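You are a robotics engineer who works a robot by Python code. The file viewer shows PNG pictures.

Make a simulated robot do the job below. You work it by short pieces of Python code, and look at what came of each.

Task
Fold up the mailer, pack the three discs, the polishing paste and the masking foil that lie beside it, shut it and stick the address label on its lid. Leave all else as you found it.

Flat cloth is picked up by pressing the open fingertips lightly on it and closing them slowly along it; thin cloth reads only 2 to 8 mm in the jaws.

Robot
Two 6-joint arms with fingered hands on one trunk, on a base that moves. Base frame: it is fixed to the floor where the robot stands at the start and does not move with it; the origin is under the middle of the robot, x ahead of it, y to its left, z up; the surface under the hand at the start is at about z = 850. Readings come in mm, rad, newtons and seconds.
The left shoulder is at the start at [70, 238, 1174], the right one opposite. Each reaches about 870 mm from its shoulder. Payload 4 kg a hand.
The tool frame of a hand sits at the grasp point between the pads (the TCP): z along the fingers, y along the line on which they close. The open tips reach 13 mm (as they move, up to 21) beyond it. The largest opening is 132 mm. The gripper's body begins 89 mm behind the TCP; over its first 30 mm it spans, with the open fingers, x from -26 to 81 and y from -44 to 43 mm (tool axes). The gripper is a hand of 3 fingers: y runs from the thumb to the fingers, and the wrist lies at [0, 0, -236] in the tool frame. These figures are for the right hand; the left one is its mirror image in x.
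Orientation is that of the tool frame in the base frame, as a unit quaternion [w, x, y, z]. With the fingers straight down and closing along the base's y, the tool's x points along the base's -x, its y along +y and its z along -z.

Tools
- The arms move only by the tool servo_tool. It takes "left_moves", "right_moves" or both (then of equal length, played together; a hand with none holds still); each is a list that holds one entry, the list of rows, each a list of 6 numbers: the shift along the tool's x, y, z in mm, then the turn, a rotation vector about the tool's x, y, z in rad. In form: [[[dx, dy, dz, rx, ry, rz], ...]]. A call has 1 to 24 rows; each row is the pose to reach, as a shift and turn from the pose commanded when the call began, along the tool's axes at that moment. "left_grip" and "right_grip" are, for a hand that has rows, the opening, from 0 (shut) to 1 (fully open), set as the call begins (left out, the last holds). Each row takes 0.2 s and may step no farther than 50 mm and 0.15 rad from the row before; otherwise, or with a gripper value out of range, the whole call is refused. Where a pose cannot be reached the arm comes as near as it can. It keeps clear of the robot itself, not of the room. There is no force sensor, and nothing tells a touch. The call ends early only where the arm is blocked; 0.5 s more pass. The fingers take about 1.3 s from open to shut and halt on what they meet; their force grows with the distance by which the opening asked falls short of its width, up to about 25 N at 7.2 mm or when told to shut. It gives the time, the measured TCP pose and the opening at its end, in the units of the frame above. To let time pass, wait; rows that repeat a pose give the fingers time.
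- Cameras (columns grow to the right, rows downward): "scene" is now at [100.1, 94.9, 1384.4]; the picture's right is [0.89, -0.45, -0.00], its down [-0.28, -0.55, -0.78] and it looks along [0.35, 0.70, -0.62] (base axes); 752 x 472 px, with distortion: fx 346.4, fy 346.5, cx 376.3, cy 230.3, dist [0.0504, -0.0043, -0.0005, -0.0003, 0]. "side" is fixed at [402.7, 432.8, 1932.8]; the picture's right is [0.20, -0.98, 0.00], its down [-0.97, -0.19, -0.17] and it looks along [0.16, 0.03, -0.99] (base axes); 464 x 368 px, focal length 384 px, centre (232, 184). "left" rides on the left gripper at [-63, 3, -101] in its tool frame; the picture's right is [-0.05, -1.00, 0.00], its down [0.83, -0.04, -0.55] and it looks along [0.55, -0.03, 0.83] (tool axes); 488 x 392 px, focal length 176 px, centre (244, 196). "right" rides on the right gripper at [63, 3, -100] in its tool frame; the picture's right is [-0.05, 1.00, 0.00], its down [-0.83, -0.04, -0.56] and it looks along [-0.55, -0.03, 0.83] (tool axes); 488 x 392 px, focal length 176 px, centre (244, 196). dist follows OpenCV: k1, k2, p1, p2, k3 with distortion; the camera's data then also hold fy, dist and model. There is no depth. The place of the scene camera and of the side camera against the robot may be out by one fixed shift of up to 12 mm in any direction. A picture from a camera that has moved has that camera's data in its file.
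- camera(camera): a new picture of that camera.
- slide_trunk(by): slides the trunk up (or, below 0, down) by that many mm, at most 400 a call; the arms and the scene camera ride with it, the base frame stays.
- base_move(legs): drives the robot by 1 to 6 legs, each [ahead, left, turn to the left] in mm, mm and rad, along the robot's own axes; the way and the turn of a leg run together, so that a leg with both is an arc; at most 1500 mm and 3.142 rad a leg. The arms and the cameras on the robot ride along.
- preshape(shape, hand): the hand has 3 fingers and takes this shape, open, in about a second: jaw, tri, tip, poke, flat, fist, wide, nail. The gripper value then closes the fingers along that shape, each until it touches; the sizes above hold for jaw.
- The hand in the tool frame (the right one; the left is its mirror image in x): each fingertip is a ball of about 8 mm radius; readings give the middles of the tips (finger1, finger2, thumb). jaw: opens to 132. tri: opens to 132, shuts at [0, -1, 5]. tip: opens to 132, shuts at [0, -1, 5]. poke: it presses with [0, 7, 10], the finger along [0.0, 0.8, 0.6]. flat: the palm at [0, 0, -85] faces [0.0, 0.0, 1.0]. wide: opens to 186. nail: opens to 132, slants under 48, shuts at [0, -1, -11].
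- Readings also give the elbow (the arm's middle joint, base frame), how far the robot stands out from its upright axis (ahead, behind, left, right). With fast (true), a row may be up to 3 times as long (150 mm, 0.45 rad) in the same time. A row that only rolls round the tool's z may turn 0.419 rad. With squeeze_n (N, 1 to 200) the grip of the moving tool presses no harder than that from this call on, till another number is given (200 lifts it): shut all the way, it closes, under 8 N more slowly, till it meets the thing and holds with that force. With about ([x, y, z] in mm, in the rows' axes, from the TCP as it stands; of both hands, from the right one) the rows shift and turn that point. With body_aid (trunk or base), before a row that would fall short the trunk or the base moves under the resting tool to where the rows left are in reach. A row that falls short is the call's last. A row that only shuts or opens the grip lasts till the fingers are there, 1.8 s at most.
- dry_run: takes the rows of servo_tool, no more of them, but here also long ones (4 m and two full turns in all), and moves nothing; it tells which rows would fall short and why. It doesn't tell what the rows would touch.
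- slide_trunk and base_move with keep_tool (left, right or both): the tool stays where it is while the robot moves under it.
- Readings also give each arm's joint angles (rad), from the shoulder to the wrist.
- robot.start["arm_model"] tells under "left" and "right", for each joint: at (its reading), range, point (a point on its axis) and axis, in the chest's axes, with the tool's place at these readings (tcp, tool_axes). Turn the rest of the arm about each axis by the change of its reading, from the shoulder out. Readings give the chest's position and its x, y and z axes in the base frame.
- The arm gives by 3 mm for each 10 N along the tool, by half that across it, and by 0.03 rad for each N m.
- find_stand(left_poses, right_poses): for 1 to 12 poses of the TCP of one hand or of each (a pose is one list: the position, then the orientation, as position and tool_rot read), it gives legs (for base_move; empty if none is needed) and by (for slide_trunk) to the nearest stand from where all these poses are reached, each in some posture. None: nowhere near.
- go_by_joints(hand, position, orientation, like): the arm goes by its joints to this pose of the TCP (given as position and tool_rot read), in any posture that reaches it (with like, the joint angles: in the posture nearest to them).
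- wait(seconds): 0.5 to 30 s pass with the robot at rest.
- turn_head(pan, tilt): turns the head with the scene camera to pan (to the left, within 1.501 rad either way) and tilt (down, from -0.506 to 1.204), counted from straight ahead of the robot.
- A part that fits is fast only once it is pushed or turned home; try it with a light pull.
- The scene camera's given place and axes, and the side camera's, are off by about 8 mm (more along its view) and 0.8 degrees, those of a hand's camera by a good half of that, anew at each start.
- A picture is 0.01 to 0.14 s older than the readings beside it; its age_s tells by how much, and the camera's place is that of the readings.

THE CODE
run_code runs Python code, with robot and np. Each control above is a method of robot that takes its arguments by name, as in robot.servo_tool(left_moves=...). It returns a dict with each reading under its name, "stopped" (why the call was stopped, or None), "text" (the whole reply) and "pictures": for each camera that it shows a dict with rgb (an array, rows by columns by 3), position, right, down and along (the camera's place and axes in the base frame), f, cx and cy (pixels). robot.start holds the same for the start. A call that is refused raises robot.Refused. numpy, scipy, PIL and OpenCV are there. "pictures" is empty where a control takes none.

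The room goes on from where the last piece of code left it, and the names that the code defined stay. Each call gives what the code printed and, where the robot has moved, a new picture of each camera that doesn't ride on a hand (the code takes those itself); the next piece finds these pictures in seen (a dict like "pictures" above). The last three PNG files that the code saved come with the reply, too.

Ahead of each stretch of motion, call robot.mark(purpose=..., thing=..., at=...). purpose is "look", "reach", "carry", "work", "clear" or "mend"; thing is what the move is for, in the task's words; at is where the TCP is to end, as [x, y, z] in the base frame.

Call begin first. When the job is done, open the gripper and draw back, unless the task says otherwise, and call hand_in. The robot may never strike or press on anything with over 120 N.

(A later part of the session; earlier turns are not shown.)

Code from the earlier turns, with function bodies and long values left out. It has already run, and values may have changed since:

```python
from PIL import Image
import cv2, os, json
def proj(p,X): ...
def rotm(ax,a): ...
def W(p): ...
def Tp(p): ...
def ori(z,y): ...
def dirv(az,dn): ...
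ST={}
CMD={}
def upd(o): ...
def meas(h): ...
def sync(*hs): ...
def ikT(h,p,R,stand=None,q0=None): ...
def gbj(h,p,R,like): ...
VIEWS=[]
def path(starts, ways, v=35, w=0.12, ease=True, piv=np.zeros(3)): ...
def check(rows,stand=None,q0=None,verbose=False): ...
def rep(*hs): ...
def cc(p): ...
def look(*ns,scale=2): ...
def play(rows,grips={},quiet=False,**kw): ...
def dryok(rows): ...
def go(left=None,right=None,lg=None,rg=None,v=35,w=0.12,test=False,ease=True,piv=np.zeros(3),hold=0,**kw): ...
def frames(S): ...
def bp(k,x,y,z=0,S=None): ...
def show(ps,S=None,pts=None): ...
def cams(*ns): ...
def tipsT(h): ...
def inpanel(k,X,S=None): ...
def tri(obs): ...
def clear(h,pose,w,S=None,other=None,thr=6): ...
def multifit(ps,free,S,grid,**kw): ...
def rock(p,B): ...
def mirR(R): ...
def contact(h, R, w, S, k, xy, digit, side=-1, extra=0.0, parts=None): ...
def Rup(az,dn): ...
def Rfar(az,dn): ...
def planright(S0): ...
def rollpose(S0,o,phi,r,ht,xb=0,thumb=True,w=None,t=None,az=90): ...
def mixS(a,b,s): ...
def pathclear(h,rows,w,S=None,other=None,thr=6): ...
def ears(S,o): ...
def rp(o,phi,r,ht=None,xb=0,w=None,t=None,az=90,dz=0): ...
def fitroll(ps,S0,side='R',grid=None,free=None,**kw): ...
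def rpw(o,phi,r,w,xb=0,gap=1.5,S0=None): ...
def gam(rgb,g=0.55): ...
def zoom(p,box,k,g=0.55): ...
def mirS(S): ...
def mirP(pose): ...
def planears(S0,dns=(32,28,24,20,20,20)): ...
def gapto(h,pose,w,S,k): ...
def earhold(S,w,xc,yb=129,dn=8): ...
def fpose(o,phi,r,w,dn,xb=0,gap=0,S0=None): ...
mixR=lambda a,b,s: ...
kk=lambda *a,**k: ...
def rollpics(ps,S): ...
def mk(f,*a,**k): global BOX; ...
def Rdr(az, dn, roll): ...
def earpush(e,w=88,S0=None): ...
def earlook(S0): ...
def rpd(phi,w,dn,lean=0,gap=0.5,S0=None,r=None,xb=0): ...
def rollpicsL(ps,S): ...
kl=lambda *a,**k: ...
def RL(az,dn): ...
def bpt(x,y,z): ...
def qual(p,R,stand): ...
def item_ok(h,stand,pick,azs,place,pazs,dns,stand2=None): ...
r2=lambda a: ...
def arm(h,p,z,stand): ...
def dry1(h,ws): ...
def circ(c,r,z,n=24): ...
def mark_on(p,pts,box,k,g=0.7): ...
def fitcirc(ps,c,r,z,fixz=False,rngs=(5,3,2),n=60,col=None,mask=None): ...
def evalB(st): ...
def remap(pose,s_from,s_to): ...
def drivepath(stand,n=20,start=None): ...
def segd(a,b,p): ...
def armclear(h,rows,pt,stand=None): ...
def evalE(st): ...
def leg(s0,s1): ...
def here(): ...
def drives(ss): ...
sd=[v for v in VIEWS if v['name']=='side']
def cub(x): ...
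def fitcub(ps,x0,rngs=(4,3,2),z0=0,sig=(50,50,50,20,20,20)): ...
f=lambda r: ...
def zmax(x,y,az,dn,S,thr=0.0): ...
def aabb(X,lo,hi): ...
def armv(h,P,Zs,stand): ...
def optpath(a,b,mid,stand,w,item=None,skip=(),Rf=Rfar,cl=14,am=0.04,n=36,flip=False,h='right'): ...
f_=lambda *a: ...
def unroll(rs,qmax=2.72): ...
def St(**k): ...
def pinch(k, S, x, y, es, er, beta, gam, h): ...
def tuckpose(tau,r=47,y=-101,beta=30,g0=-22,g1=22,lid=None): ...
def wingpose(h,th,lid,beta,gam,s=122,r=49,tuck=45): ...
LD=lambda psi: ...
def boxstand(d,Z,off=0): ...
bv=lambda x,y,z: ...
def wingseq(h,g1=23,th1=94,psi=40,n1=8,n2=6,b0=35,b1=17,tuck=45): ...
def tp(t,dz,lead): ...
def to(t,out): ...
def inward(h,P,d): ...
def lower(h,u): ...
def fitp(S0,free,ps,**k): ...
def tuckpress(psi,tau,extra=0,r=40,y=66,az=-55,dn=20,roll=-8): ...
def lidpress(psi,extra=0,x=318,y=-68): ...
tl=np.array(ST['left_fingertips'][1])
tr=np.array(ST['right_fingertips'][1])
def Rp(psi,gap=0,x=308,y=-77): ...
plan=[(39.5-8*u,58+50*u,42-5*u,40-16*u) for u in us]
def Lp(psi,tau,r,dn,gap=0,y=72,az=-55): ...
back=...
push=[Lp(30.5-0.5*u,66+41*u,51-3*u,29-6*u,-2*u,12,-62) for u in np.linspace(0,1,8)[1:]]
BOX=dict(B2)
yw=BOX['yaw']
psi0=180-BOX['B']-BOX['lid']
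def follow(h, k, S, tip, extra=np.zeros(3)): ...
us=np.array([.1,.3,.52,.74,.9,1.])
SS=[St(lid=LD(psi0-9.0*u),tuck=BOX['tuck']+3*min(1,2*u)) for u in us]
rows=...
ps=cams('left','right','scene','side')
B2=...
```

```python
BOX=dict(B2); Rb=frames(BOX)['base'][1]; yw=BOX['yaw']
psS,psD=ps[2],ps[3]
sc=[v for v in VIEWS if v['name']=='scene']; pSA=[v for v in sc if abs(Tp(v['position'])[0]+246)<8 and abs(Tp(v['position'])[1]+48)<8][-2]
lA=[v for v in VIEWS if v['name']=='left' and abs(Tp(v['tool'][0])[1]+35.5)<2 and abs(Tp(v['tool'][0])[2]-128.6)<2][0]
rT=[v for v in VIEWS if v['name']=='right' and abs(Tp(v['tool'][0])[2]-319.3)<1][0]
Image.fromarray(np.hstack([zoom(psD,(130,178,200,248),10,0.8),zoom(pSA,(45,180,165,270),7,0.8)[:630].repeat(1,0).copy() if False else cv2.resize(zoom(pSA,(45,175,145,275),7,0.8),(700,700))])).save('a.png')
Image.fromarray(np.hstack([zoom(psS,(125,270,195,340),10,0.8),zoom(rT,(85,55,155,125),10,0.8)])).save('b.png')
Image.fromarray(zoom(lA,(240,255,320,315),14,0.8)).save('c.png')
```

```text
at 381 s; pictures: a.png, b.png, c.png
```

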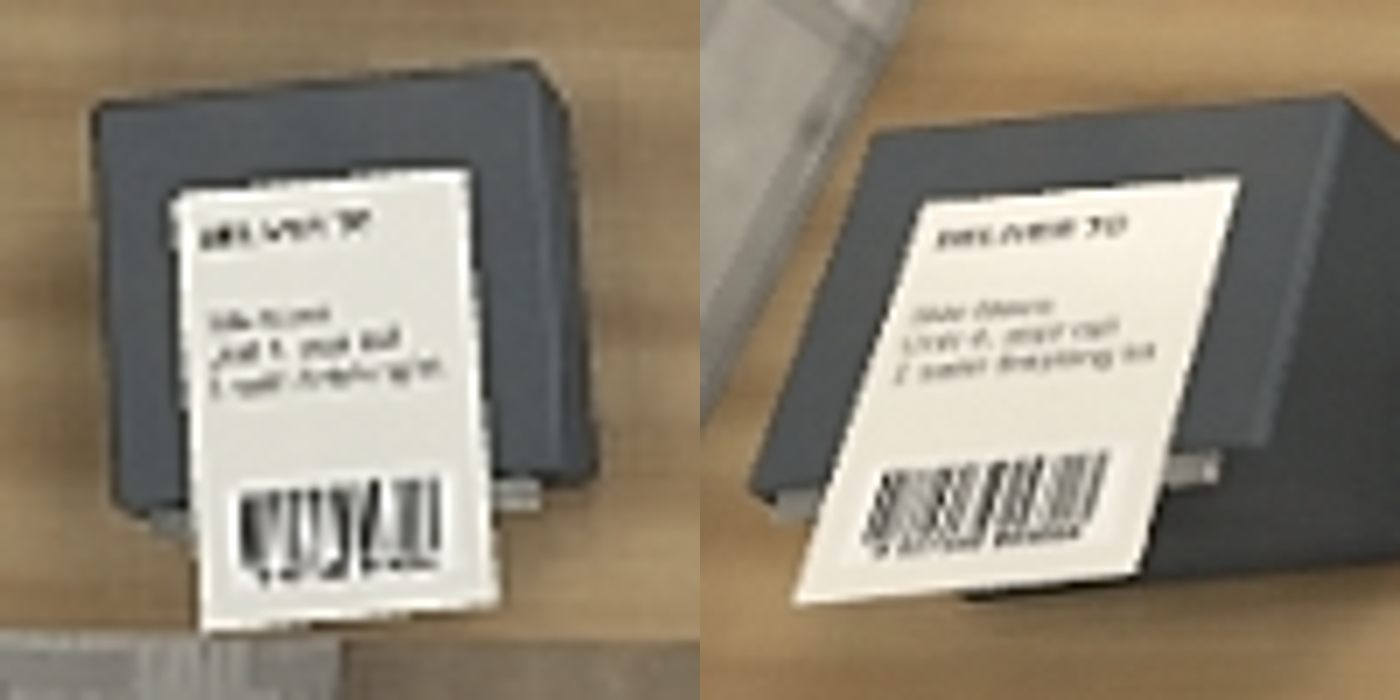

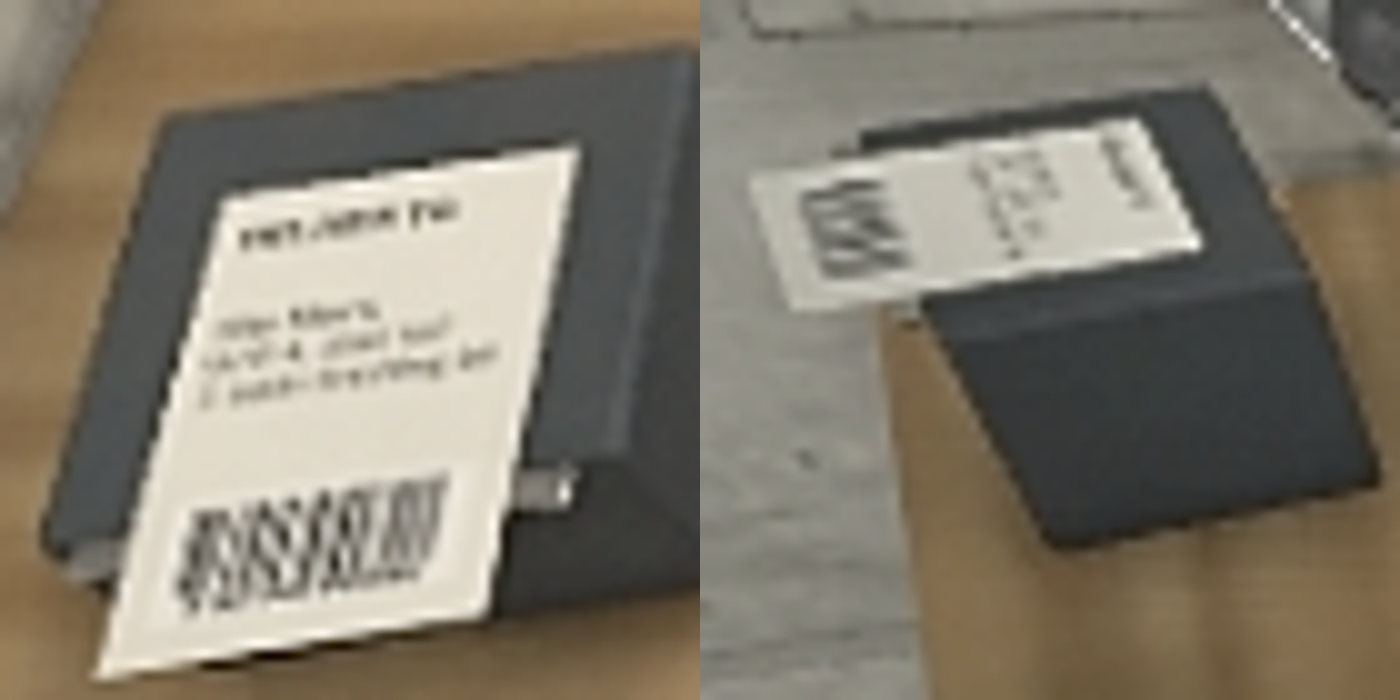

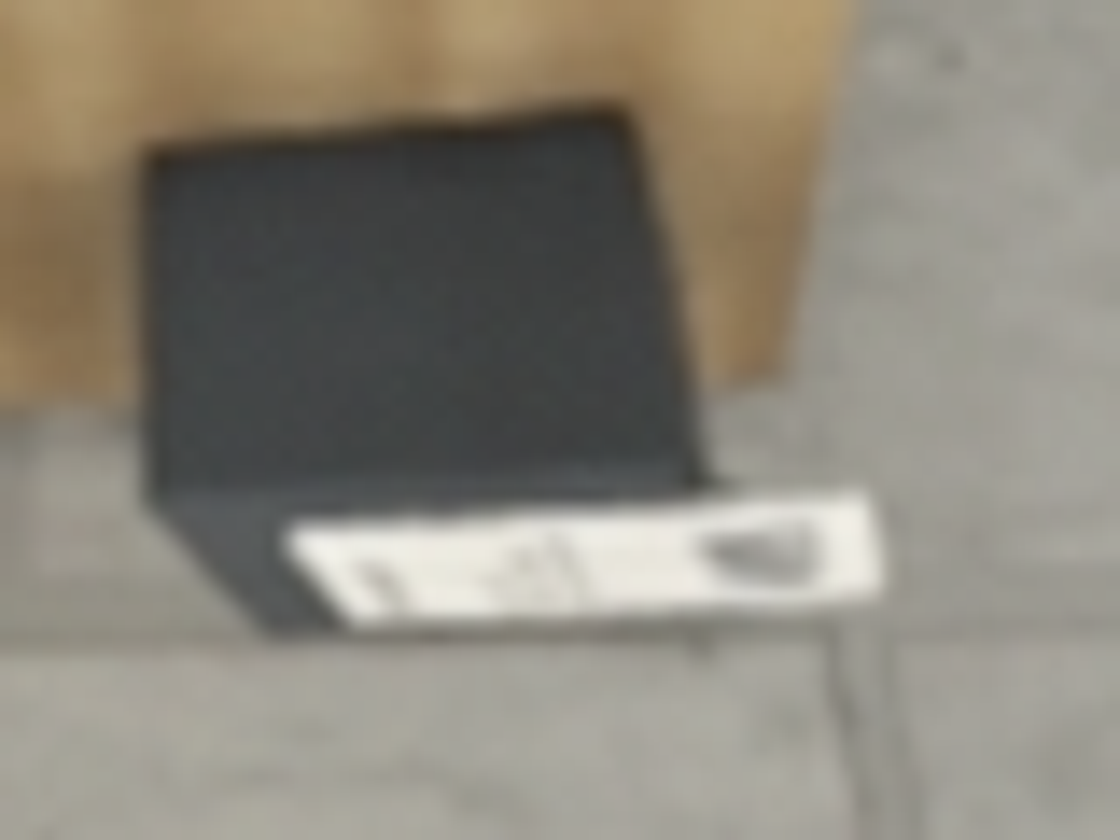

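```python
def uvz(box,k,x,y,off=0): return (box[0]+(x-off)/k-0.5,box[1]+y/k-0.5)
obs={'FL':[(psD,(130,178),10,172,193,0),(pSA,(45,175),7,925,200,700),(psS,(125,270),10,222,193,0),(rT,(85,55),10,1145,115,700),(lA,(240,255),14,350,630,0)],
 'FR':[(psD,(130,178),10,471,168,0),(pSA,(45,175),7,1243,177,700),(psS,(125,270),10,582,146,0),(rT,(85,55),10,1205,250,700),(lA,(240,255),14,280,528,0)],
 'NL':[(psD,(130,178),10,203,634,0),(pSA,(45,175),7,793,605,700),(psS,(125,270),10,95,682,0),(rT,(85,55),10,745,170,700),(lA,(240,255),14,885,597,0)],
 'NR':[(psD,(130,178),10,501,603,0),(pSA,(45,175),7,1140,574,700),(psS,(125,270),10,490,617,0),(rT,(85,55),10,792,315,700),(lA,(240,255),14,868,490,0)],
 'bar':[(psD,(130,178),10,543,508,0),(pSA,(45,175),7,1220,482,700),(psS,(125,270),10,575,505,0),(rT,(85,55),10,900,325,700)],
 'pr':[(psD,(130,178),10,565,468,0),(pSA,(45,175),7,1268,443,700),(psS,(125,270),10,628,450,0),(rT,(85,55),10,950,335,700)]}
LC={}
for k,v in obs.items():
    o=[(p,*uvz(b,kk,x,y,off)) for p,b,kk,x,y,off in v]; LC[k]=tri(o); print(k,LC[k].round(1),[np.round(np.array(proj(cc(p),W(LC[k])))-[u,v_],1).tolist() for p,u,v_ in o])
d=(LC['FL']+LC['FR']-LC['NL']-LC['NR'])/2; print(np.linalg.norm(d),np.degrees(np.arctan2(d[1],d[0])),np.linalg.norm(LC['NL']-LC['NR']))
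vs=[v for v in VIEWS if v['name']=='left']
p=[v for v in vs if abs(Tp(v['tool'][0])[0]-286.9)<1][0]; q=vs[-5]
Image.fromarray(np.hstack([zoom(p,(180,205,345,310),5,0.8)[::-1,::-1],])).save('a.png'); Image.fromarray(zoom(sd[-1],(105,0,275,105),8,0.9)).save('b.png')
```

```text
FL [106.9 517.1  75.8] [[-0.2, -0.6], [0.1, 0.0], [0.4, -0.1], [-0.3, -0.3], [0.3, -0.2]]
FR [114.9 439.6  74.4] [[-0.5, -0.6], [0.8, 0.5], [0.6, 0.2], [0.1, -0.3], [0.5, 0.3]]
NL [ -8.4 503.1  75.2] [[-0.1, -0.3], [0.1, 0.5], [0.2, -0.3], [-0.4, -0.1], [-0.1, 0.0]]
NR [4.000e-01 4.269e+02 7.370e+01] [[-0.3, -0.2], [0.6, 0.5], [0.2, 0.1], [0.0, -0.1], [0.0, 0.4]]
bar [ 25.9 417.1  73.5] [[-0.3, -0.5], [0.4, 0.3], [0.1, -0.2], [-0.6, -0.1]]
pr [ 37.7 410.8  72.3] [[0.1, -1.0], [0.1, 0.1], [-0.4, 0.3], [-0.7, 0.1]]
115.68862561632164 6.606889875817543 76.72568454789925
at 381 s; pictures: a.png, b.png
```

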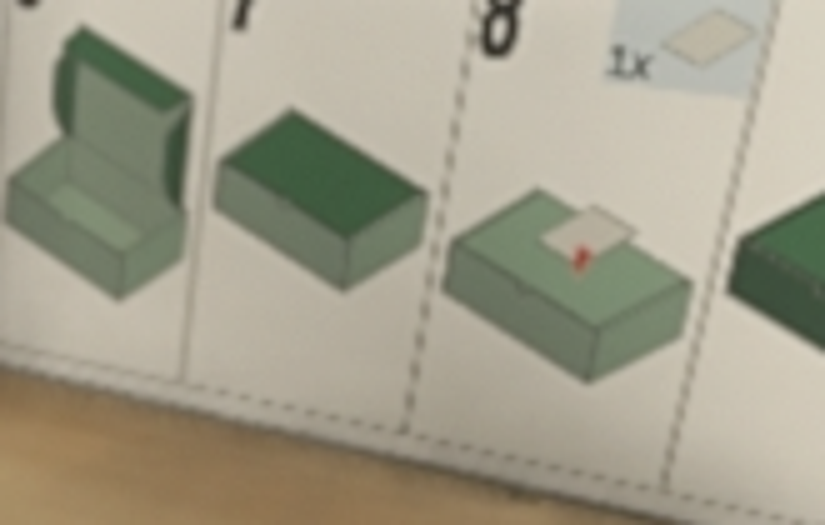

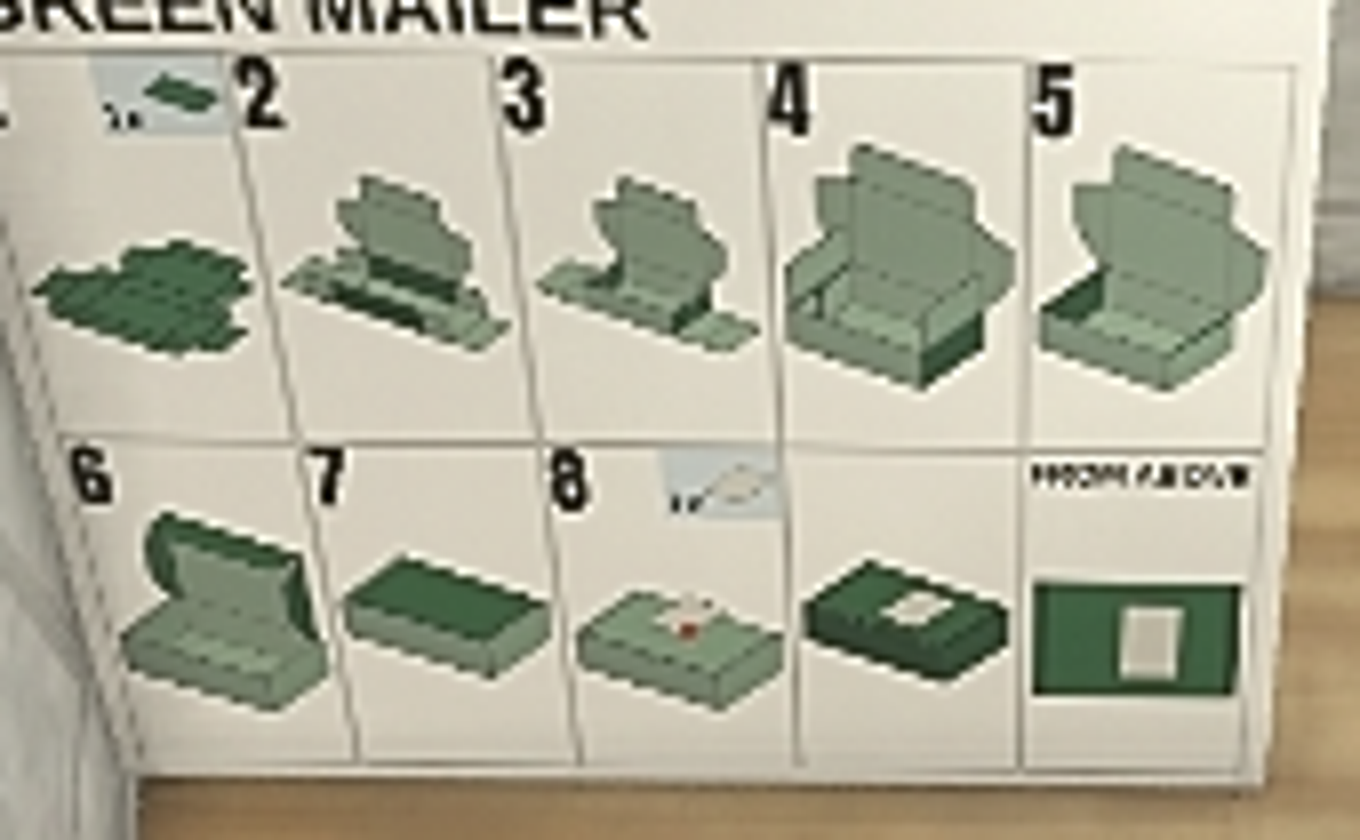

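```python
psi0=180-BOX['B']-BOX['lid']
us=np.array([.04,.2,.4,.6,.78,.92,1.]); SS=[St(lid=LD(psi0-(psi0+0.6)*u)) for u in us]
rr=[follow('right','lid',S,tr,np.array([0,0,-0.5])) for S in SS]
pL,RLc=CMD['left']
ll=path(CMD,{'left':[(pL+bv(-30,10,4),RLc),(pL+bv(-75,110,45),rotm([0,0,1],0.25)@RLc)]},v=26)['left']
n=max(len(ll),len(rr)); rows={'left':ll+[ll[-1]]*(n-len(ll)),'right':rr+[rr[-1]]*(n-len(rr))}; check(rows)
print([c for c in clear('right',rr[-1],0,St(lid=LD(0),tuck=90),thr=8)])
robot.mark(purpose='work',thing='mailer lid',at=W(rr[-1][0]).tolist())
if dryok(rows): play(rows)
ps=cams('left','right','scene','side')
B2=multifit(ps,['x','y','yaw','lid','B','F'],St(lid=LD(0),tuck=90),{'lid':[84,89],'x':[126,130]},rng=(5,3,2),sig={'B':3,'F':3}); show(ps[:3],B2); print('psi',180-B2['B']-B2['lid'],tipsT('right').round(1))
Image.fromarray(zoom(ps[0],(0,0,488,392),2,0.6)).save('a.png')
```

```text
check left: n=7 err=0.2 margin=0.35 jump=0.10 end=[-0.37, 0.19, 0.0, 1.71, 1.43, -0.82, -1.39]
 check right: n=7 err=0.2 margin=0.35 jump=0.03 end=[0.35, -0.05, 0.0, 1.1, 0.62, -1.47, -0.06]
[('lid', 'f2tip', -4.1)]
 left: t=382.5 at [-36.7 108.5 139.4] dev [0.3 0.5 0.1] rot [ 0.2  0.3 -0.2] w=0.0
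 right: t=382.5 at [ 49.8 -92.   99.3] dev [1.4 1.5 3.1] rot [ 0.2  0.1 -0.3] w=0.1
score 0.61 {'x': 127.3, 'y': -32.0, 'yaw': -7.1, 'lid': 89.7, 'B': 90.9, 'F': 88.5}
psi -0.6144772186929828 [[ 52.5 -79.9 103.8]
 [ 52.1 -99.2  88.3]
 [ 49.4 -89.7  97.9]]
at 383 s; pictures: scene, side, b.png, c.png, a.png
```

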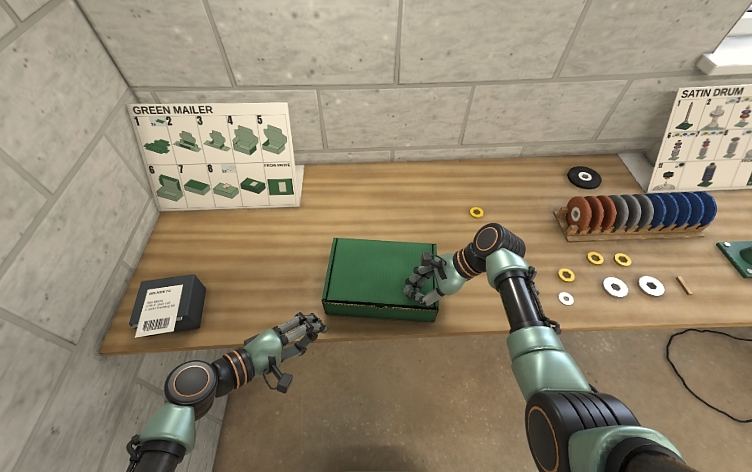

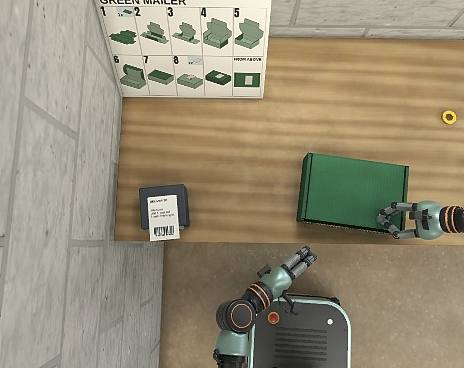

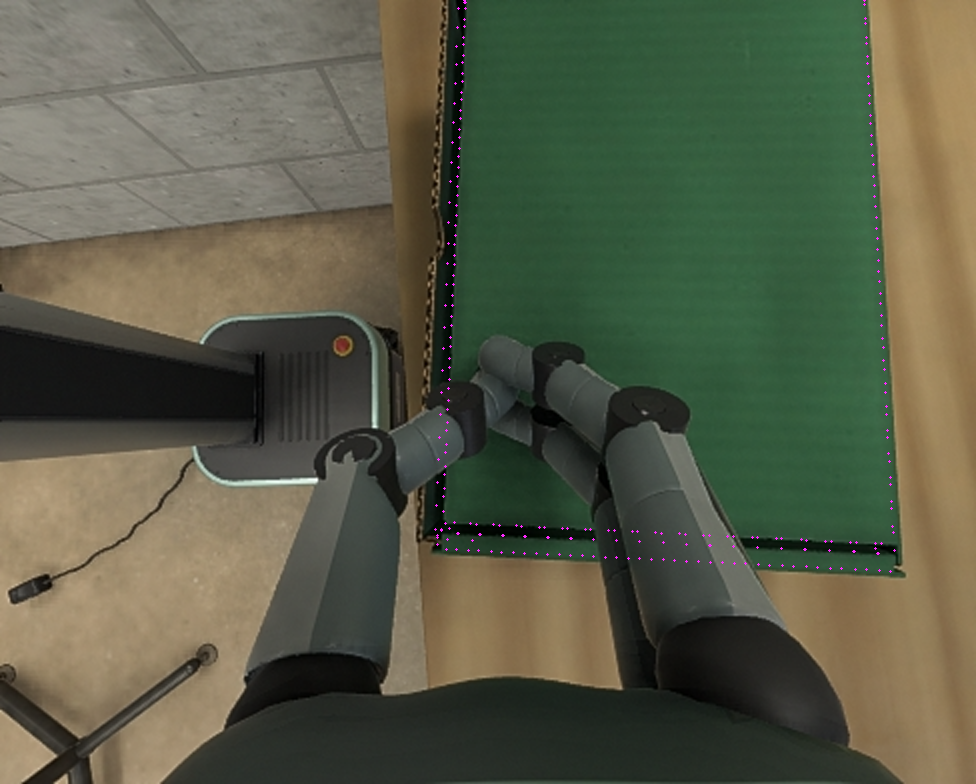

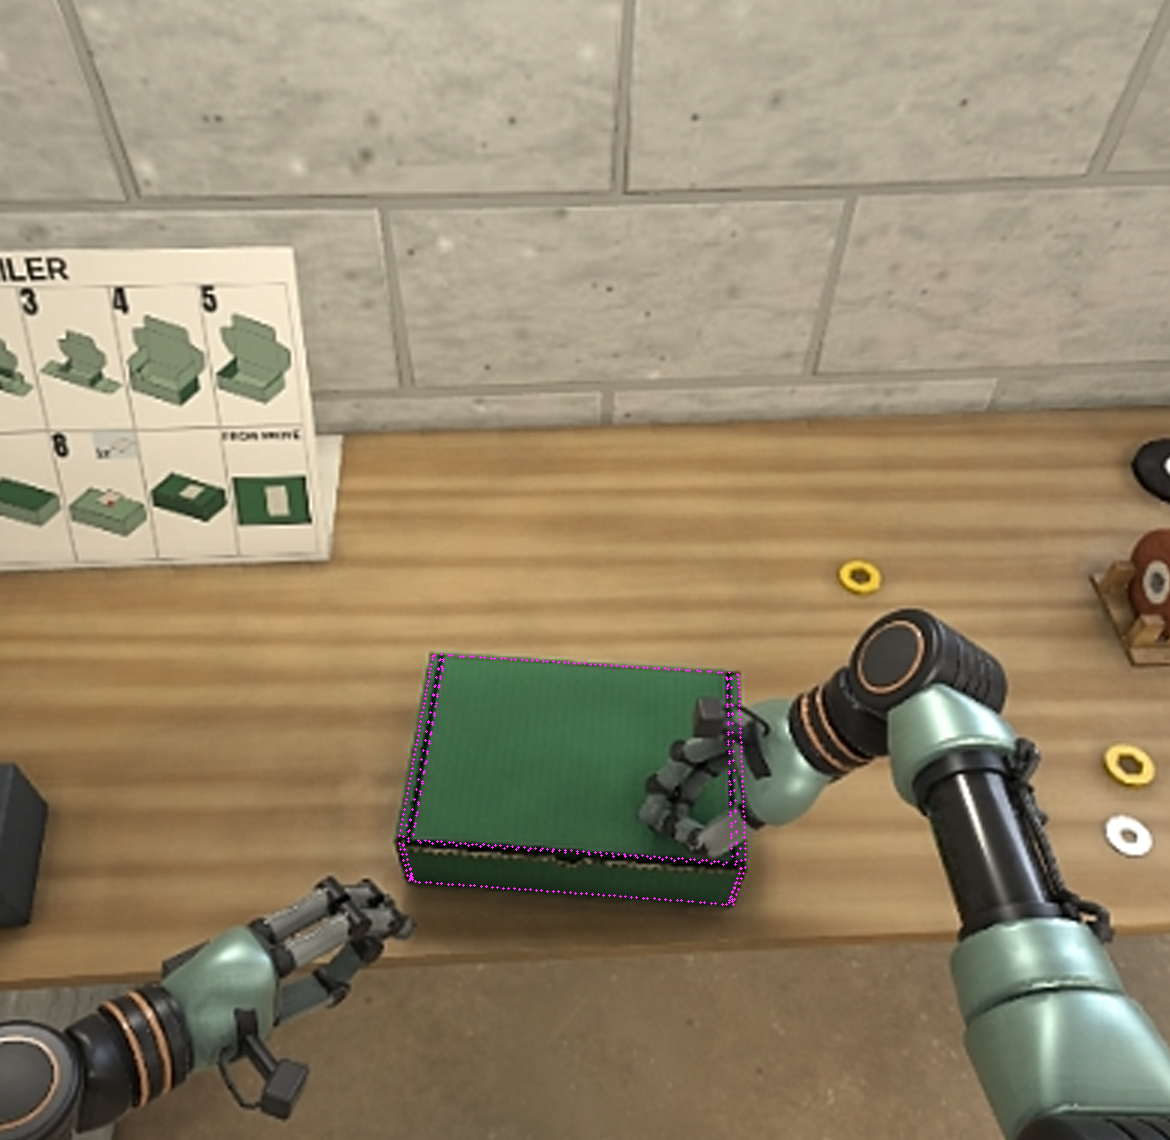

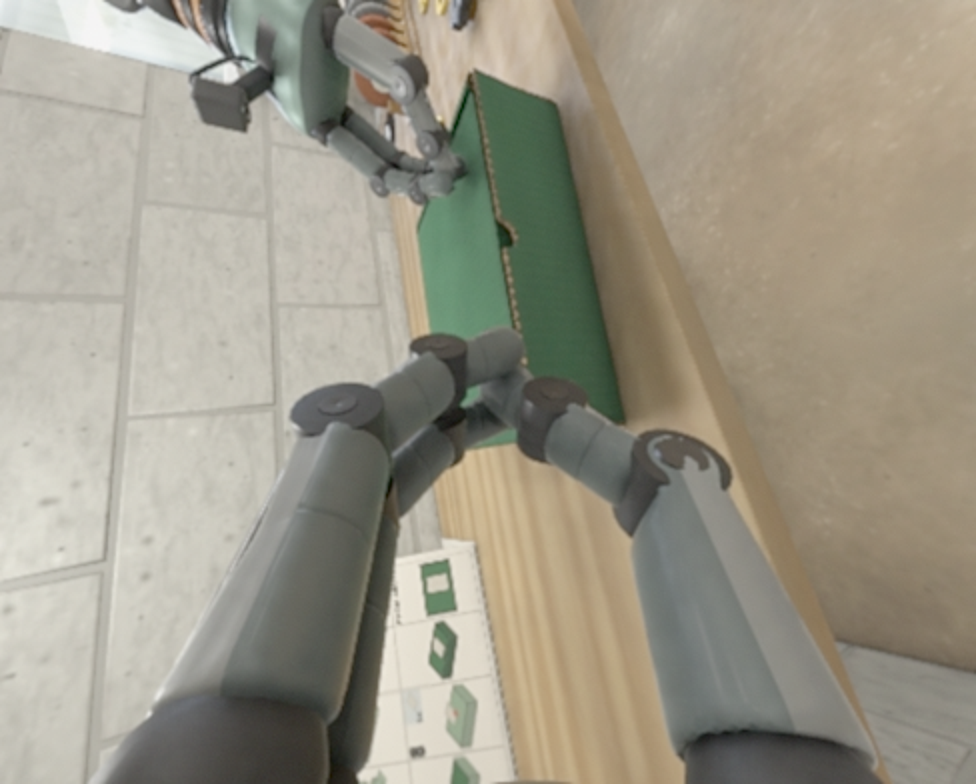

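```python
BOX=St(x=127.3,y=-32.0,yaw=-7.1,lid=89.1,B=90.9,F=87,tuck=88); Rb=frames(BOX)['base'][1]; yw=BOX['yaw']
RHO=-10; lyaw=6.6; Lnear=(LC['NL']+LC['NR'])/2; Lnear[2]=74.7
Rlab=rotm([0,0,1],np.radians(lyaw))
Rgl=ori(dirv(RHO,0),(0,0,1))      # hand in label axes
def labpose(o,Rl,d=13): # o: middle of the label's near edge
    R=Rl@Rgl; return o+Rl@np.array([d,0,0.])-R@np.array([0,0,4.5]),R
Pp=labpose(Lnear,Rlab); print(Pp[0])
def laid(alpha,up=0,yb=-10):
    Rl=Rb@rotm([0,1,0],np.radians(alpha)); far=bpt(58,yb,79.5+up); return far-Rl@np.array([116,0,0.]),Rl
Pl=labpose(*laid(22)); print(Pl[0],clear('left',Pl,2,thr=12))
def Rlp(x,y,z,az=112,dn=38):
    R=Rfar(yw+az,dn); return bpt(x,y,z+8)-R@tr,R
Pr=Rlp(45,-28,85); print(Pr[0],clear('right',Pr,0,other=(Pl,2),thr=12))
S0=here()
for Z in(1330,1367,1400): print(Z,[f(arm('left',Pp[0]+[dx,0,0],Pp[1][:,2],(S0[0],S0[1],Z,S0[3]))) for dx in(-50,0)])
res=[]
for hd in(15,20,25,30,35):
  for fw in range(-660,-500,20):
    for lat in range(-110,0,10):
        c=bpt(*(rotm([0,0,1],np.radians(hd))@np.array([fw,lat,0.]))); st=(round(c[0]),round(c[1]),1367,round(hd+yw))
        ms=[arm('left',Pl[0],Pl[1][:,2],st),arm('left',Pl[0]-60*Pl[1][:,2],Pl[1][:,2],st),arm('right',Pr[0],Pr[1][:,2],st),arm('right',Rlp(-35,-10,80,95,45)[0],Rlp(-35,-10,80,95,45)[1][:,2],st)]
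        res.append((round(min(m[0] for m in ms[:3]),3),st,[f(m) for m in ms]))
res.sort(key=lambda r:-r[0])
for r in res[:6]: print(r)
```

```text
[  4.40985066 466.7988106   74.7       ]
[ 84.87075162 -36.00497585 121.64459877] []
[163.12357317 -63.05304169 107.95157409] [('lid', 'f2tip', 6.3)]
1330 [(0.27, [-0.78, 0.83, 1.6, 0.75]), (0.44, [-0.61, 0.78, 1.54, 0.63])]
1367 [(0.39, [-0.66, 0.7, 1.44, 0.76]), (0.54, [-0.51, 0.67, 1.38, 0.67])]
1400 [(0.5, [-0.55, 0.61, 1.28, 0.81]), (0.64, [-0.41, 0.59, 1.21, 0.74])]
(np.float64(0.052), (-420, -367, 1367, 28), [(0.07, [0.11, -0.07, 1.57, 0.92]), (0.2, [-0.01, 0.06, 1.78, 0.96]), (0.05, [0.73, -0.09, 0.78, 1.31]), (-0.22, [0.38, -0.36, 1.32, 1.27])])
(np.float64(0.047), (-402, -357, 1367, 28), [(0.07, [0.04, -0.07, 1.65, 0.93]), (0.2, [-0.07, 0.06, 1.84, 0.96]), (0.05, [0.63, -0.09, 0.95, 1.36]), (-0.24, [0.31, -0.38, 1.42, 1.3])])
(np.float64(0.045), (-424, -358, 1367, 28), [(0.04, [0.1, -0.1, 1.57, 0.92]), (0.16, [-0.01, 0.02, 1.78, 0.97]), (0.07, [0.72, -0.07, 0.79, 1.32]), (-0.2, [0.37, -0.34, 1.34, 1.28])])
(np.float64(0.039), (-384, -348, 1367, 28), [(0.06, [-0.02, -0.08, 1.72, 0.94]), (0.21, [-0.14, 0.07, 1.91, 0.96]), (0.04, [0.54, -0.1, 1.09, 1.4]), (-0.28, [0.24, -0.42, 1.51, 1.33])])
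(np.float64(0.038), (-407, -349, 1367, 28), [(0.04, [0.04, -0.1, 1.64, 0.93]), (0.17, [-0.07, 0.03, 1.84, 0.97]), (0.06, [0.63, -0.08, 0.95, 1.37]), (-0.22, [0.31, -0.36, 1.43, 1.31])])
(np.float64(0.037), (-424, -319, 1367, 23), [(0.04, [-0.0, -0.1, 1.7, 0.87]), (0.16, [-0.13, 0.02, 1.9, 0.9]), (0.04, [0.73, -0.1, 0.78, 1.37]), (-0.23, [0.35, -0.37, 1.37, 1.34])])
at 383 s; pictures: none, as the robot has not moved
```

```python
RHO=-20; Rgl=ori(dirv(RHO,0),(0,0,1)); Pp=labpose(Lnear,Rlab); Pl=labpose(*laid(22)); print(clear('left',Pl,2,thr=12))
res=[]
for hd in(20,25,30,35):
  for fw in range(-660,-500,20):
    for lat in range(-110,10,10):
        c=bpt(*(rotm([0,0,1],np.radians(hd))@np.array([fw,lat,0.]))); st=(round(c[0]),round(c[1]),1400,round(hd+yw))
        ms=[arm('left',Pl[0],Pl[1][:,2],st),arm('left',Pl[0]+[0,0,45],Pl[1][:,2],st),arm('right',Pr[0],Pr[1][:,2],st)]
        res.append((round(min(m[0] for m in ms),3),st,[f(m) for m in ms]))
res.sort(key=lambda r:-r[0])
for r in res[:4]: print(r)
SL=res[0][1]; S0=here(); Slow=(S0[0],S0[1],1400,S0[3]); dZ=S0[2]-1400
hovR=(Pr[0]-45*Pr[1][:,2]+[0,0,30],Pr[1]); waitR=remap(hovR,SL,None); print(waitR[0])
pre=(Pp[0]-Rlab@np.array([45,0,0])+[0,0,dZ],Pp[1]); pR_,RR_=CMD['right']
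wr=[(pR_+[0,-3,35],RR_),waitR]; wl=[((-60,300,160),mixR(CMD['left'][1],pre[1],0.6)),pre]
rows=go(left=wl,right=wr,test=True)
robot.mark(purpose='reach',thing='address label',at=W(Pp[0]).tolist())
if dryok(rows):
    play(rows,{'left':34})
    o=robot.slide_trunk(by=-float(dZ)); upd(o); sync(); rep()
L=look('left','scene','side')
```

```text
[('F', 'th2', 11.2)]
(np.float64(0.086), (-411, -340, 1400, 28), [(0.1, [0.15, -0.04, 1.41, 1.02]), (0.1, [0.14, -0.04, 1.56, 1.08]), (0.09, [0.65, -0.05, 0.82, 1.3])])
(np.float64(0.084), (-394, -330, 1400, 28), [(0.1, [0.08, -0.04, 1.49, 1.02]), (0.09, [0.08, -0.05, 1.63, 1.09]), (0.08, [0.55, -0.06, 0.98, 1.34])])
(np.float64(0.079), (-376, -321, 1400, 28), [(0.09, [0.02, -0.05, 1.56, 1.03]), (0.09, [0.02, -0.05, 1.7, 1.1]), (0.08, [0.47, -0.06, 1.11, 1.38])])
(np.float64(0.074), (-358, -312, 1400, 28), [(0.09, [-0.04, -0.05, 1.63, 1.04]), (0.09, [-0.05, -0.05, 1.77, 1.11]), (0.07, [0.39, -0.07, 1.22, 1.4])])
[163.6253976  -89.56882745 252.49969394]
left hand would fall short: row 7, 8, 9, 10, 11, 12 (row 7: joint 4 at its end (1 is at the shoulder); short by 15.0 mm and 0.035 rad; another posture of the arm reaches the last pose; with body_aid the robot looks for a place from which the rows are in reach)
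left fingertips at the last pose, as now bent (base frame): [[358.0, 589.0, 1015.0], [360.0, 613.0, 1015.0], [357.0, 601.0, 1012.0]]
right fingertips at the last pose, as now bent (base frame): [[662.0, 109.0, 1112.0], [660.0, 94.0, 1093.0], [659.0, 100.0, 1104.0]]
 check left: n=12 err=122.4 margin=0.00 jump=0.29 end=[-0.48, 0.65, 0.0, 1.09, 2.86, -0.98, -2.65]
 check right: n=12 err=0.2 margin=0.35 jump=0.06 end=[0.59, 0.0, 0.0, 1.11, 0.88, -1.47, 0.24]
left hand would fall short: row 7, 8, 9, 10, 11, 12 (row 7: joint 4 at its end (1 is at the shoulder); short by 15.0 mm and 0.035 rad; another posture of the arm reaches the last pose; with body_aid the robot looks for a place from which the rows are in reach)
left fingertips at the last pose, as now bent (base frame): [[358.0, 589.0, 1015.0], [360.0, 613.0, 1015.0], [357.0, 601.0, 1012.0]]
right fingertips at the last pose, as now bent (base frame): [[662.0, 109.0, 1112.0], [660.0, 94.0, 1093.0], [659.0, 100.0, 1104.0]]
at 386 s; pictures: scene, side, a.png, b.png, c.png
```

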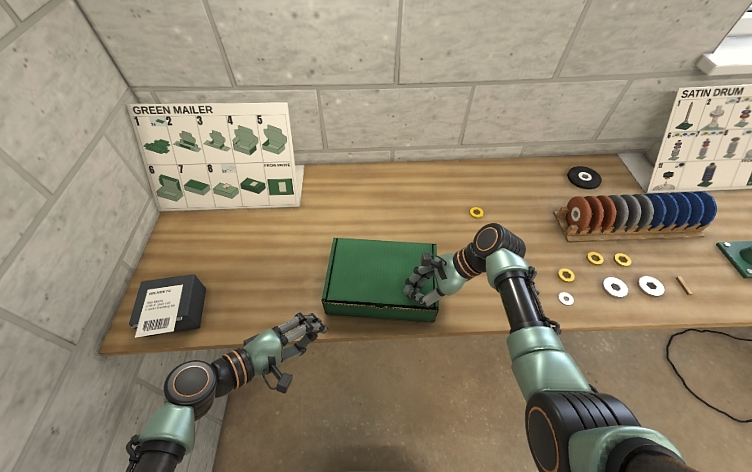

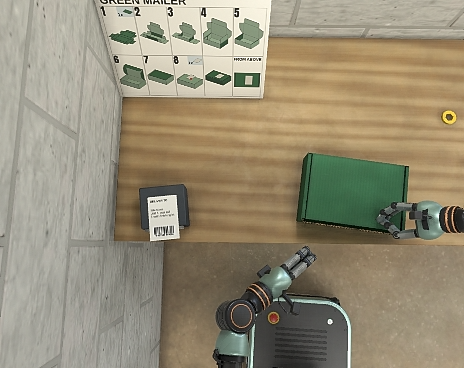

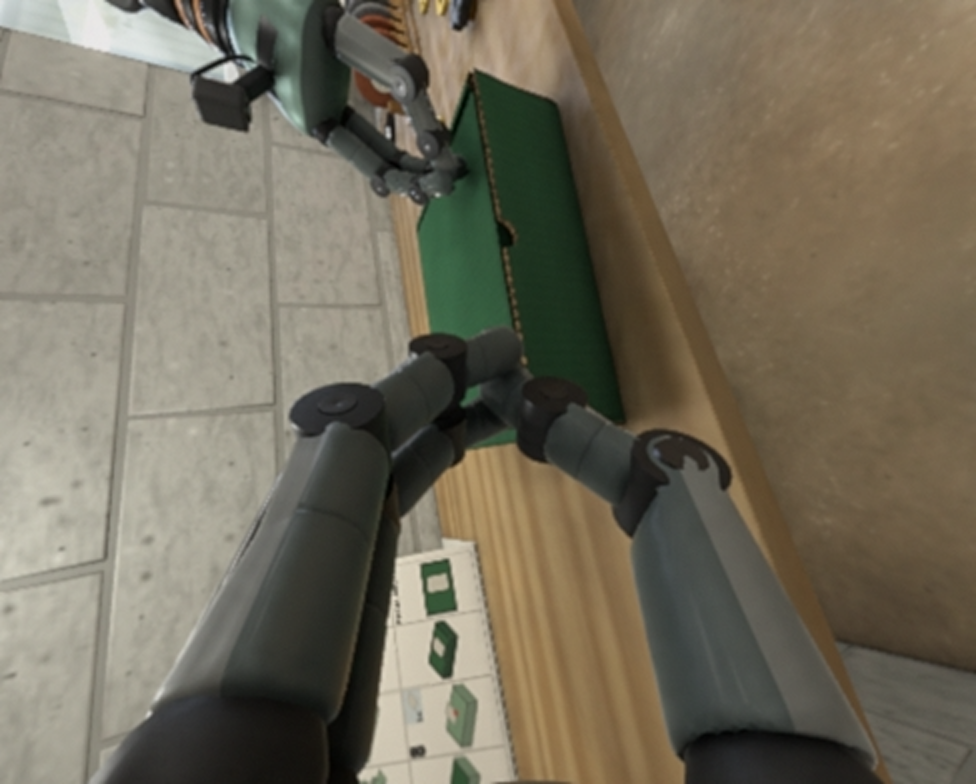

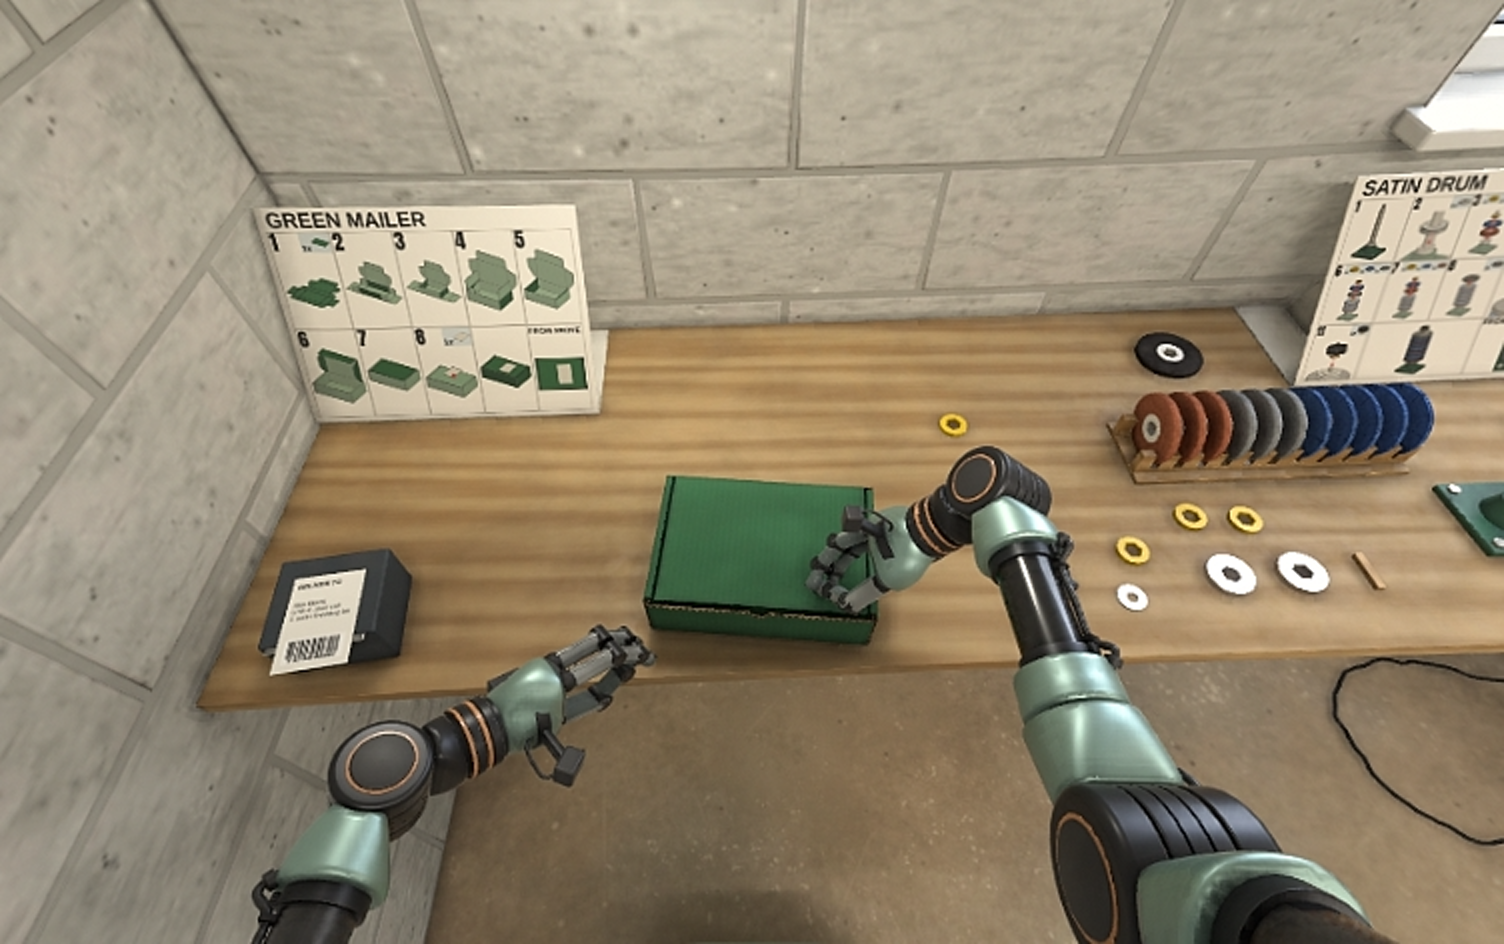

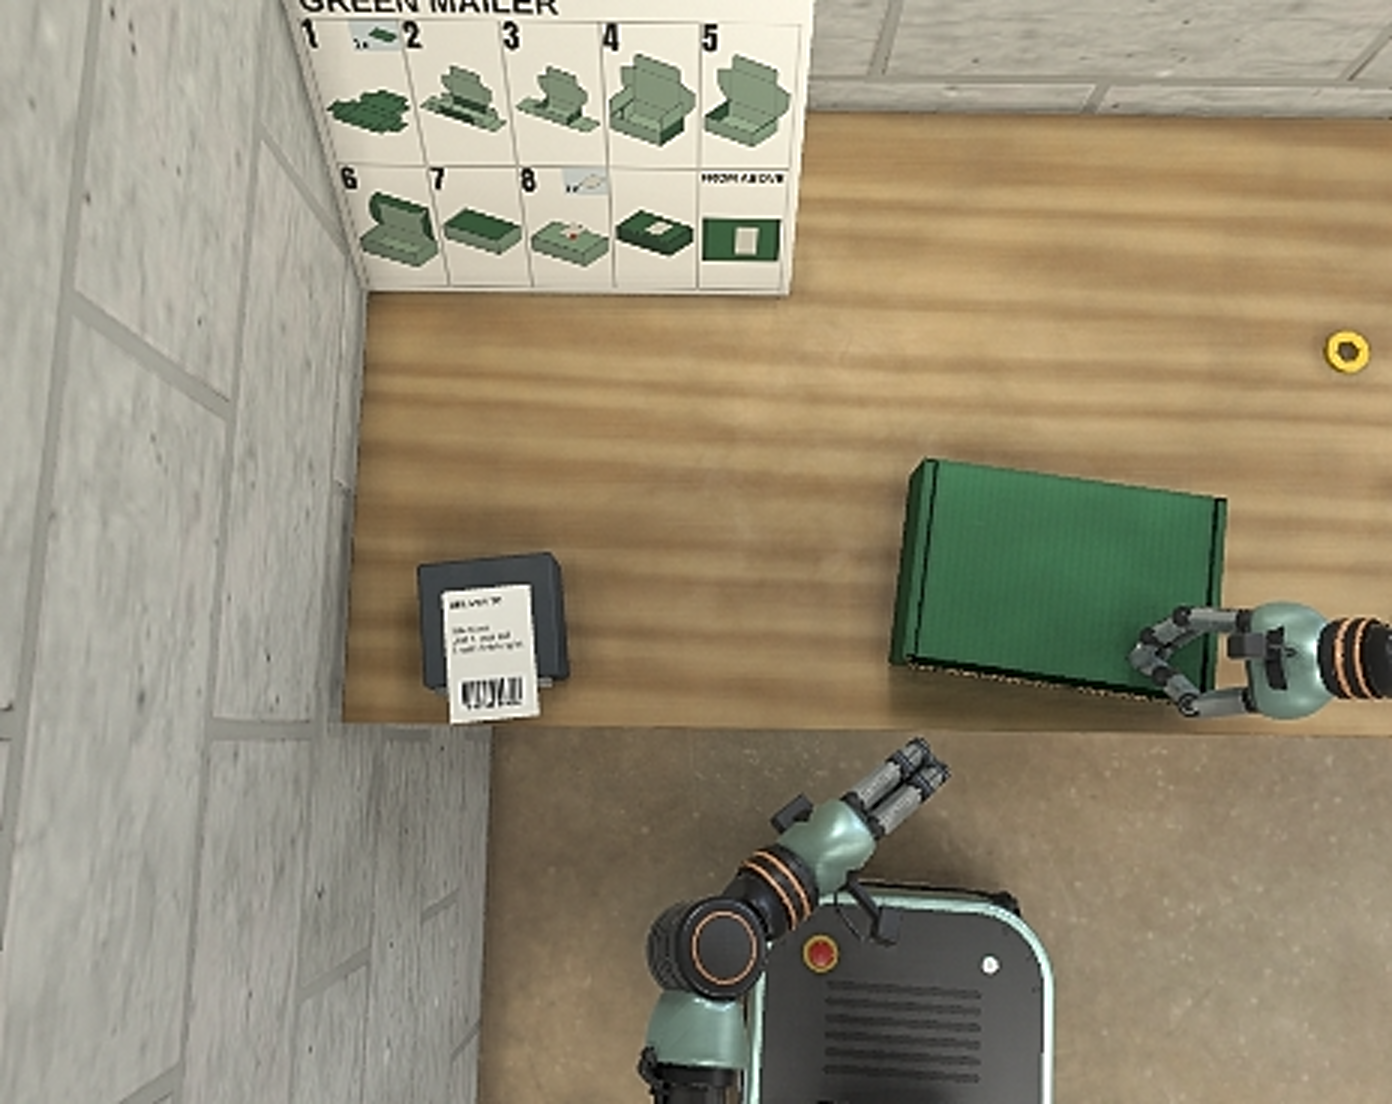

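```python
for Z in(1400,1330,1270,1220,1180):
    st=(S0[0],S0[1],Z,S0[3]); out=[]
    for dx in(-45,0):
        q,e=ikT('left',Pp[0]+[dx,0,0],Pp[1],st,[-0.6,0.9,0,1.6,2.5,-0.8,-2]); out.append((q.round(2).tolist(),round(e,1)))
    print(Z,out,arm('left',Pp[0],Pp[1][:,2],st)[2])
for X,Y,hd in((-463,5,-3),(-520,150,0),(-560,200,0),(-500,100,20),(-520,60,25)):
  for Z in(1400,1330,1270):
    st=(X,Y,Z,hd); q,e=ikT('left',Pp[0],Pp[1],st,[-0.3,0.5,0,1.6,2.0,-0.8,-2]); print(st,q.round(2),round(e,1))
```

```text
1400 [([-0.47, 0.66, 0.0, 1.07, 2.86, -0.99, -2.64], np.float64(122.1)), ([-0.34, 0.63, 0.0, 1.03, 2.86, -0.92, -2.58], np.float64(92.1))] [-429.  427.  298.]
1330 [([-0.72, 0.88, 0.0, 1.3, 2.86, -0.97, -2.75], np.float64(212.9)), ([-0.56, 0.83, 0.0, 1.3, 2.86, -0.83, -2.68], np.float64(170.2))] [-459.  477.  284.]
1270 [([-1.15, 1.4, 0.0, 1.13, 2.86, -1.42, -2.72], np.float64(386.7)), ([-0.85, 1.15, 0.0, 1.33, 2.86, -1.03, -2.75], np.float64(298.5))] [-443.  529.  304.]
1220 [([-1.08, 1.47, 0.0, 0.97, 2.86, -1.61, -2.49], np.float64(392.6)), ([-1.15, 1.53, 0.0, 1.05, 2.86, -1.48, -2.51], np.float64(365.2))] None
1180 [([-1.15, 1.62, 0.0, 1.03, 2.86, -1.61, -2.64], np.float64(405.5)), ([-1.01, 1.46, 0.0, 1.14, 2.86, -1.46, -2.48], np.float64(310.9))] None
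(-463, 5, 1400, -3) [-0.33  0.63  0.    1.03  2.86 -0.91 -2.58] 91.2
(-463, 5, 1330, -3) [-0.55  0.83  0.    1.3   2.86 -0.82 -2.68] 168.5
(-463, 5, 1270, -3) [-0.83  1.13  0.    1.34  2.86 -1.   -2.76] 292.7
(-520, 150, 1400, 0) [-0.22  0.31  0.    1.28  2.85 -0.58 -2.59] 0.0
(-520, 150, 1330, 0) [-0.33  0.41  0.    1.6   2.86 -0.37 -2.52] 7.3
(-520, 150, 1270, 0) [-0.39  0.53  0.    1.82  2.86 -0.2  -2.58] 42.4
(-560, 200, 1400, 0) [-0.11  0.19  0.    1.24  2.72 -0.53 -2.57] 0.2
(-560, 200, 1330, 0) [-0.21  0.25  0.    1.56  2.54 -0.32 -2.32] 0.0
(-560, 200, 1270, 0) [-0.25  0.31  0.    1.78  2.14 -0.18 -1.84] 0.1
(-500, 100, 1400, 20) [ 0.11  0.13  0.    1.    2.23 -0.78 -2.24] 0.0
(-500, 100, 1330, 20) [ 0.    0.16  0.    1.37  2.   -0.64 -1.9 ] 0.1
(-500, 100, 1270, 20) [-0.03  0.2   0.    1.6   1.78 -0.58 -1.58] 0.0
(-520, 60, 1400, 25) [ 0.37  0.1   0.    0.65  2.18 -0.9  -2.29] 0.2
(-520, 60, 1330, 25) [ 0.21  0.12  0.    1.12  1.95 -0.75 -1.91] 0.0
(-520, 60, 1270, 25) [ 0.16  0.14  0.    1.38  1.74 -0.7  -1.61] 0.2
at 386 s; pictures: none, as the robot has not moved
```

```python
q,e=ikT('left',pre[0],pre[1],None,[-0.5,0.6,0,1.2,0.2,0.8,0.3]); print('pre',q.round(2),e); qpre=q
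hovL=(Pl[0]+[0,0,45],Pl[1]); carryL=remap(hovL,SL,Slow); print(carryL[0])
wl=[Pp,(Pp[0]+[-4,0,22],Pp[1]),(Pp[0]+[-10,-90,70],mixR(Pp[1],carryL[1],0.2)),((70,200,165),mixR(Pp[1],carryL[1],0.65)),carryL]
rw=path({'left':(pre[0]-[0,0,dZ],pre[1])},{'left':wl})
check(rw,Slow,{'left':qpre},True)
print(ikT('left',*Pl,SL,[0.1,0,0,1.4,-1.8,1.0,1.5]))
```

```text
pre [-0.48  0.65  0.    1.16  0.17  0.92  0.47] 0.03296744069777676
[121.38633359   8.57969347 166.56854685]
left [-24. 464.  75.] [-0.43  0.64  0.    1.13  0.13  0.9   0.5 ] 0.0
left [  4. 468.  79.] [-0.36  0.64  0.    1.1   0.08  0.87  0.55] 0.0
left [ -0. 454. 104.] [-0.47  0.71  0.    1.27  0.18  0.78  0.5 ] 0.0
left [ -2. 425. 119.] [-0.54  0.74  0.    1.42  0.2   0.7   0.48] 0.0
left [ -4. 396. 135.] [-0.6   0.78  0.    1.56  0.23  0.62  0.46] 0.0
left [ -1. 366. 146.] [-0.62  0.8   0.    1.65  0.18  0.54  0.5 ] 0.0
left [ 12. 336. 149.] [-0.57  0.77  0.    1.7  -0.05  0.46  0.68] 0.2
left [ 25. 306. 153.] [-0.51  0.73  0.    1.73 -0.36  0.42  0.96] 0.3
left [ 38. 276. 156.] [-0.44  0.67  0.    1.75 -0.73  0.42  1.29] 0.2
left [ 51. 245. 160.] [-0.36  0.6   0.    1.77 -1.07  0.48  1.58] 0.1
left [ 64. 215. 163.] [-0.28  0.53  0.    1.77 -1.34  0.57  1.8 ] 0.1
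left [ 74. 184. 165.] [-0.2   0.44  0.    1.76 -1.53  0.67  1.93] 0.1
left [ 83. 152. 165.] [-0.14  0.34  0.    1.75 -1.68  0.76  2.  ] 0.0
left [ 91. 120. 166.] [-0.08  0.25  0.    1.73 -1.8   0.85  2.04] 0.0
left [100.  88. 166.] [-0.02  0.16  0.    1.7  -1.9   0.93  2.06] 0.0
left [109.  56. 166.] [ 0.05  0.07  0.    1.65 -1.99  1.    2.07] 0.0
left [117.  25. 166.] [ 0.11 -0.01  0.    1.59 -2.07  1.06  2.07] 0.0
left [121.   9. 167.] [ 0.14 -0.04  0.    1.56 -2.1   1.09  2.07] 0.0
 check left: n=18 err=0.3 margin=0.36 jump=0.37 end=[0.14, -0.04, 0.0, 1.56, -2.1, 1.09, 2.07]
(array([ 0.14604664, -0.03883311,  0.        ,  1.40939739, -2.02620586,
        1.01722184,  1.92650627]), np.float64(0.1819257606424446))
at 386 s; pictures: none, as the robot has not moved
```

```python
robot.mark(purpose='clear',thing='mailer lid',at=W(waitR[0]).tolist())
rr=path(CMD,{'right':wr})['right']
play({'right':rr,'left':[CMD['left']]*len(rr)},{'left':34})
robot.mark(purpose='reach',thing='address label',at=W(Pp[0]).tolist())
gbj('left',pre[0],pre[1],qpre)
o=robot.slide_trunk(by=-float(dZ)); upd(o); sync(); rep()
L=look('left','scene','right')
```

```text
right: t=387.9 at [165.4 -89.6 254.7] dev [ 1.8 -0.   2.2] rot [ 0.1 -0.2  0.1] w=0.1
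 left: t=387.9 at [-37.  108.7 139.7] dev [-0.   0.8  0.4] rot [ 0.2  0.2 -0.2] w=35.0
left None [-39.3 462.5 162.1] [-0.503, 0.654, 0.0, 1.187, 0.188, 0.908, 0.452]
 left: t=393.4 at [-41.  462.6  74.7] dev [0. 0. 0.] rot [0. 0. 0.] w=35.4
 right: t=393.4 at [167.1 -88.5 166.7] dev [0. 0. 0.] rot [0. 0. 0.] w=0.1
at 395 s; pictures: scene, side, a.png, b.png, c.png
```

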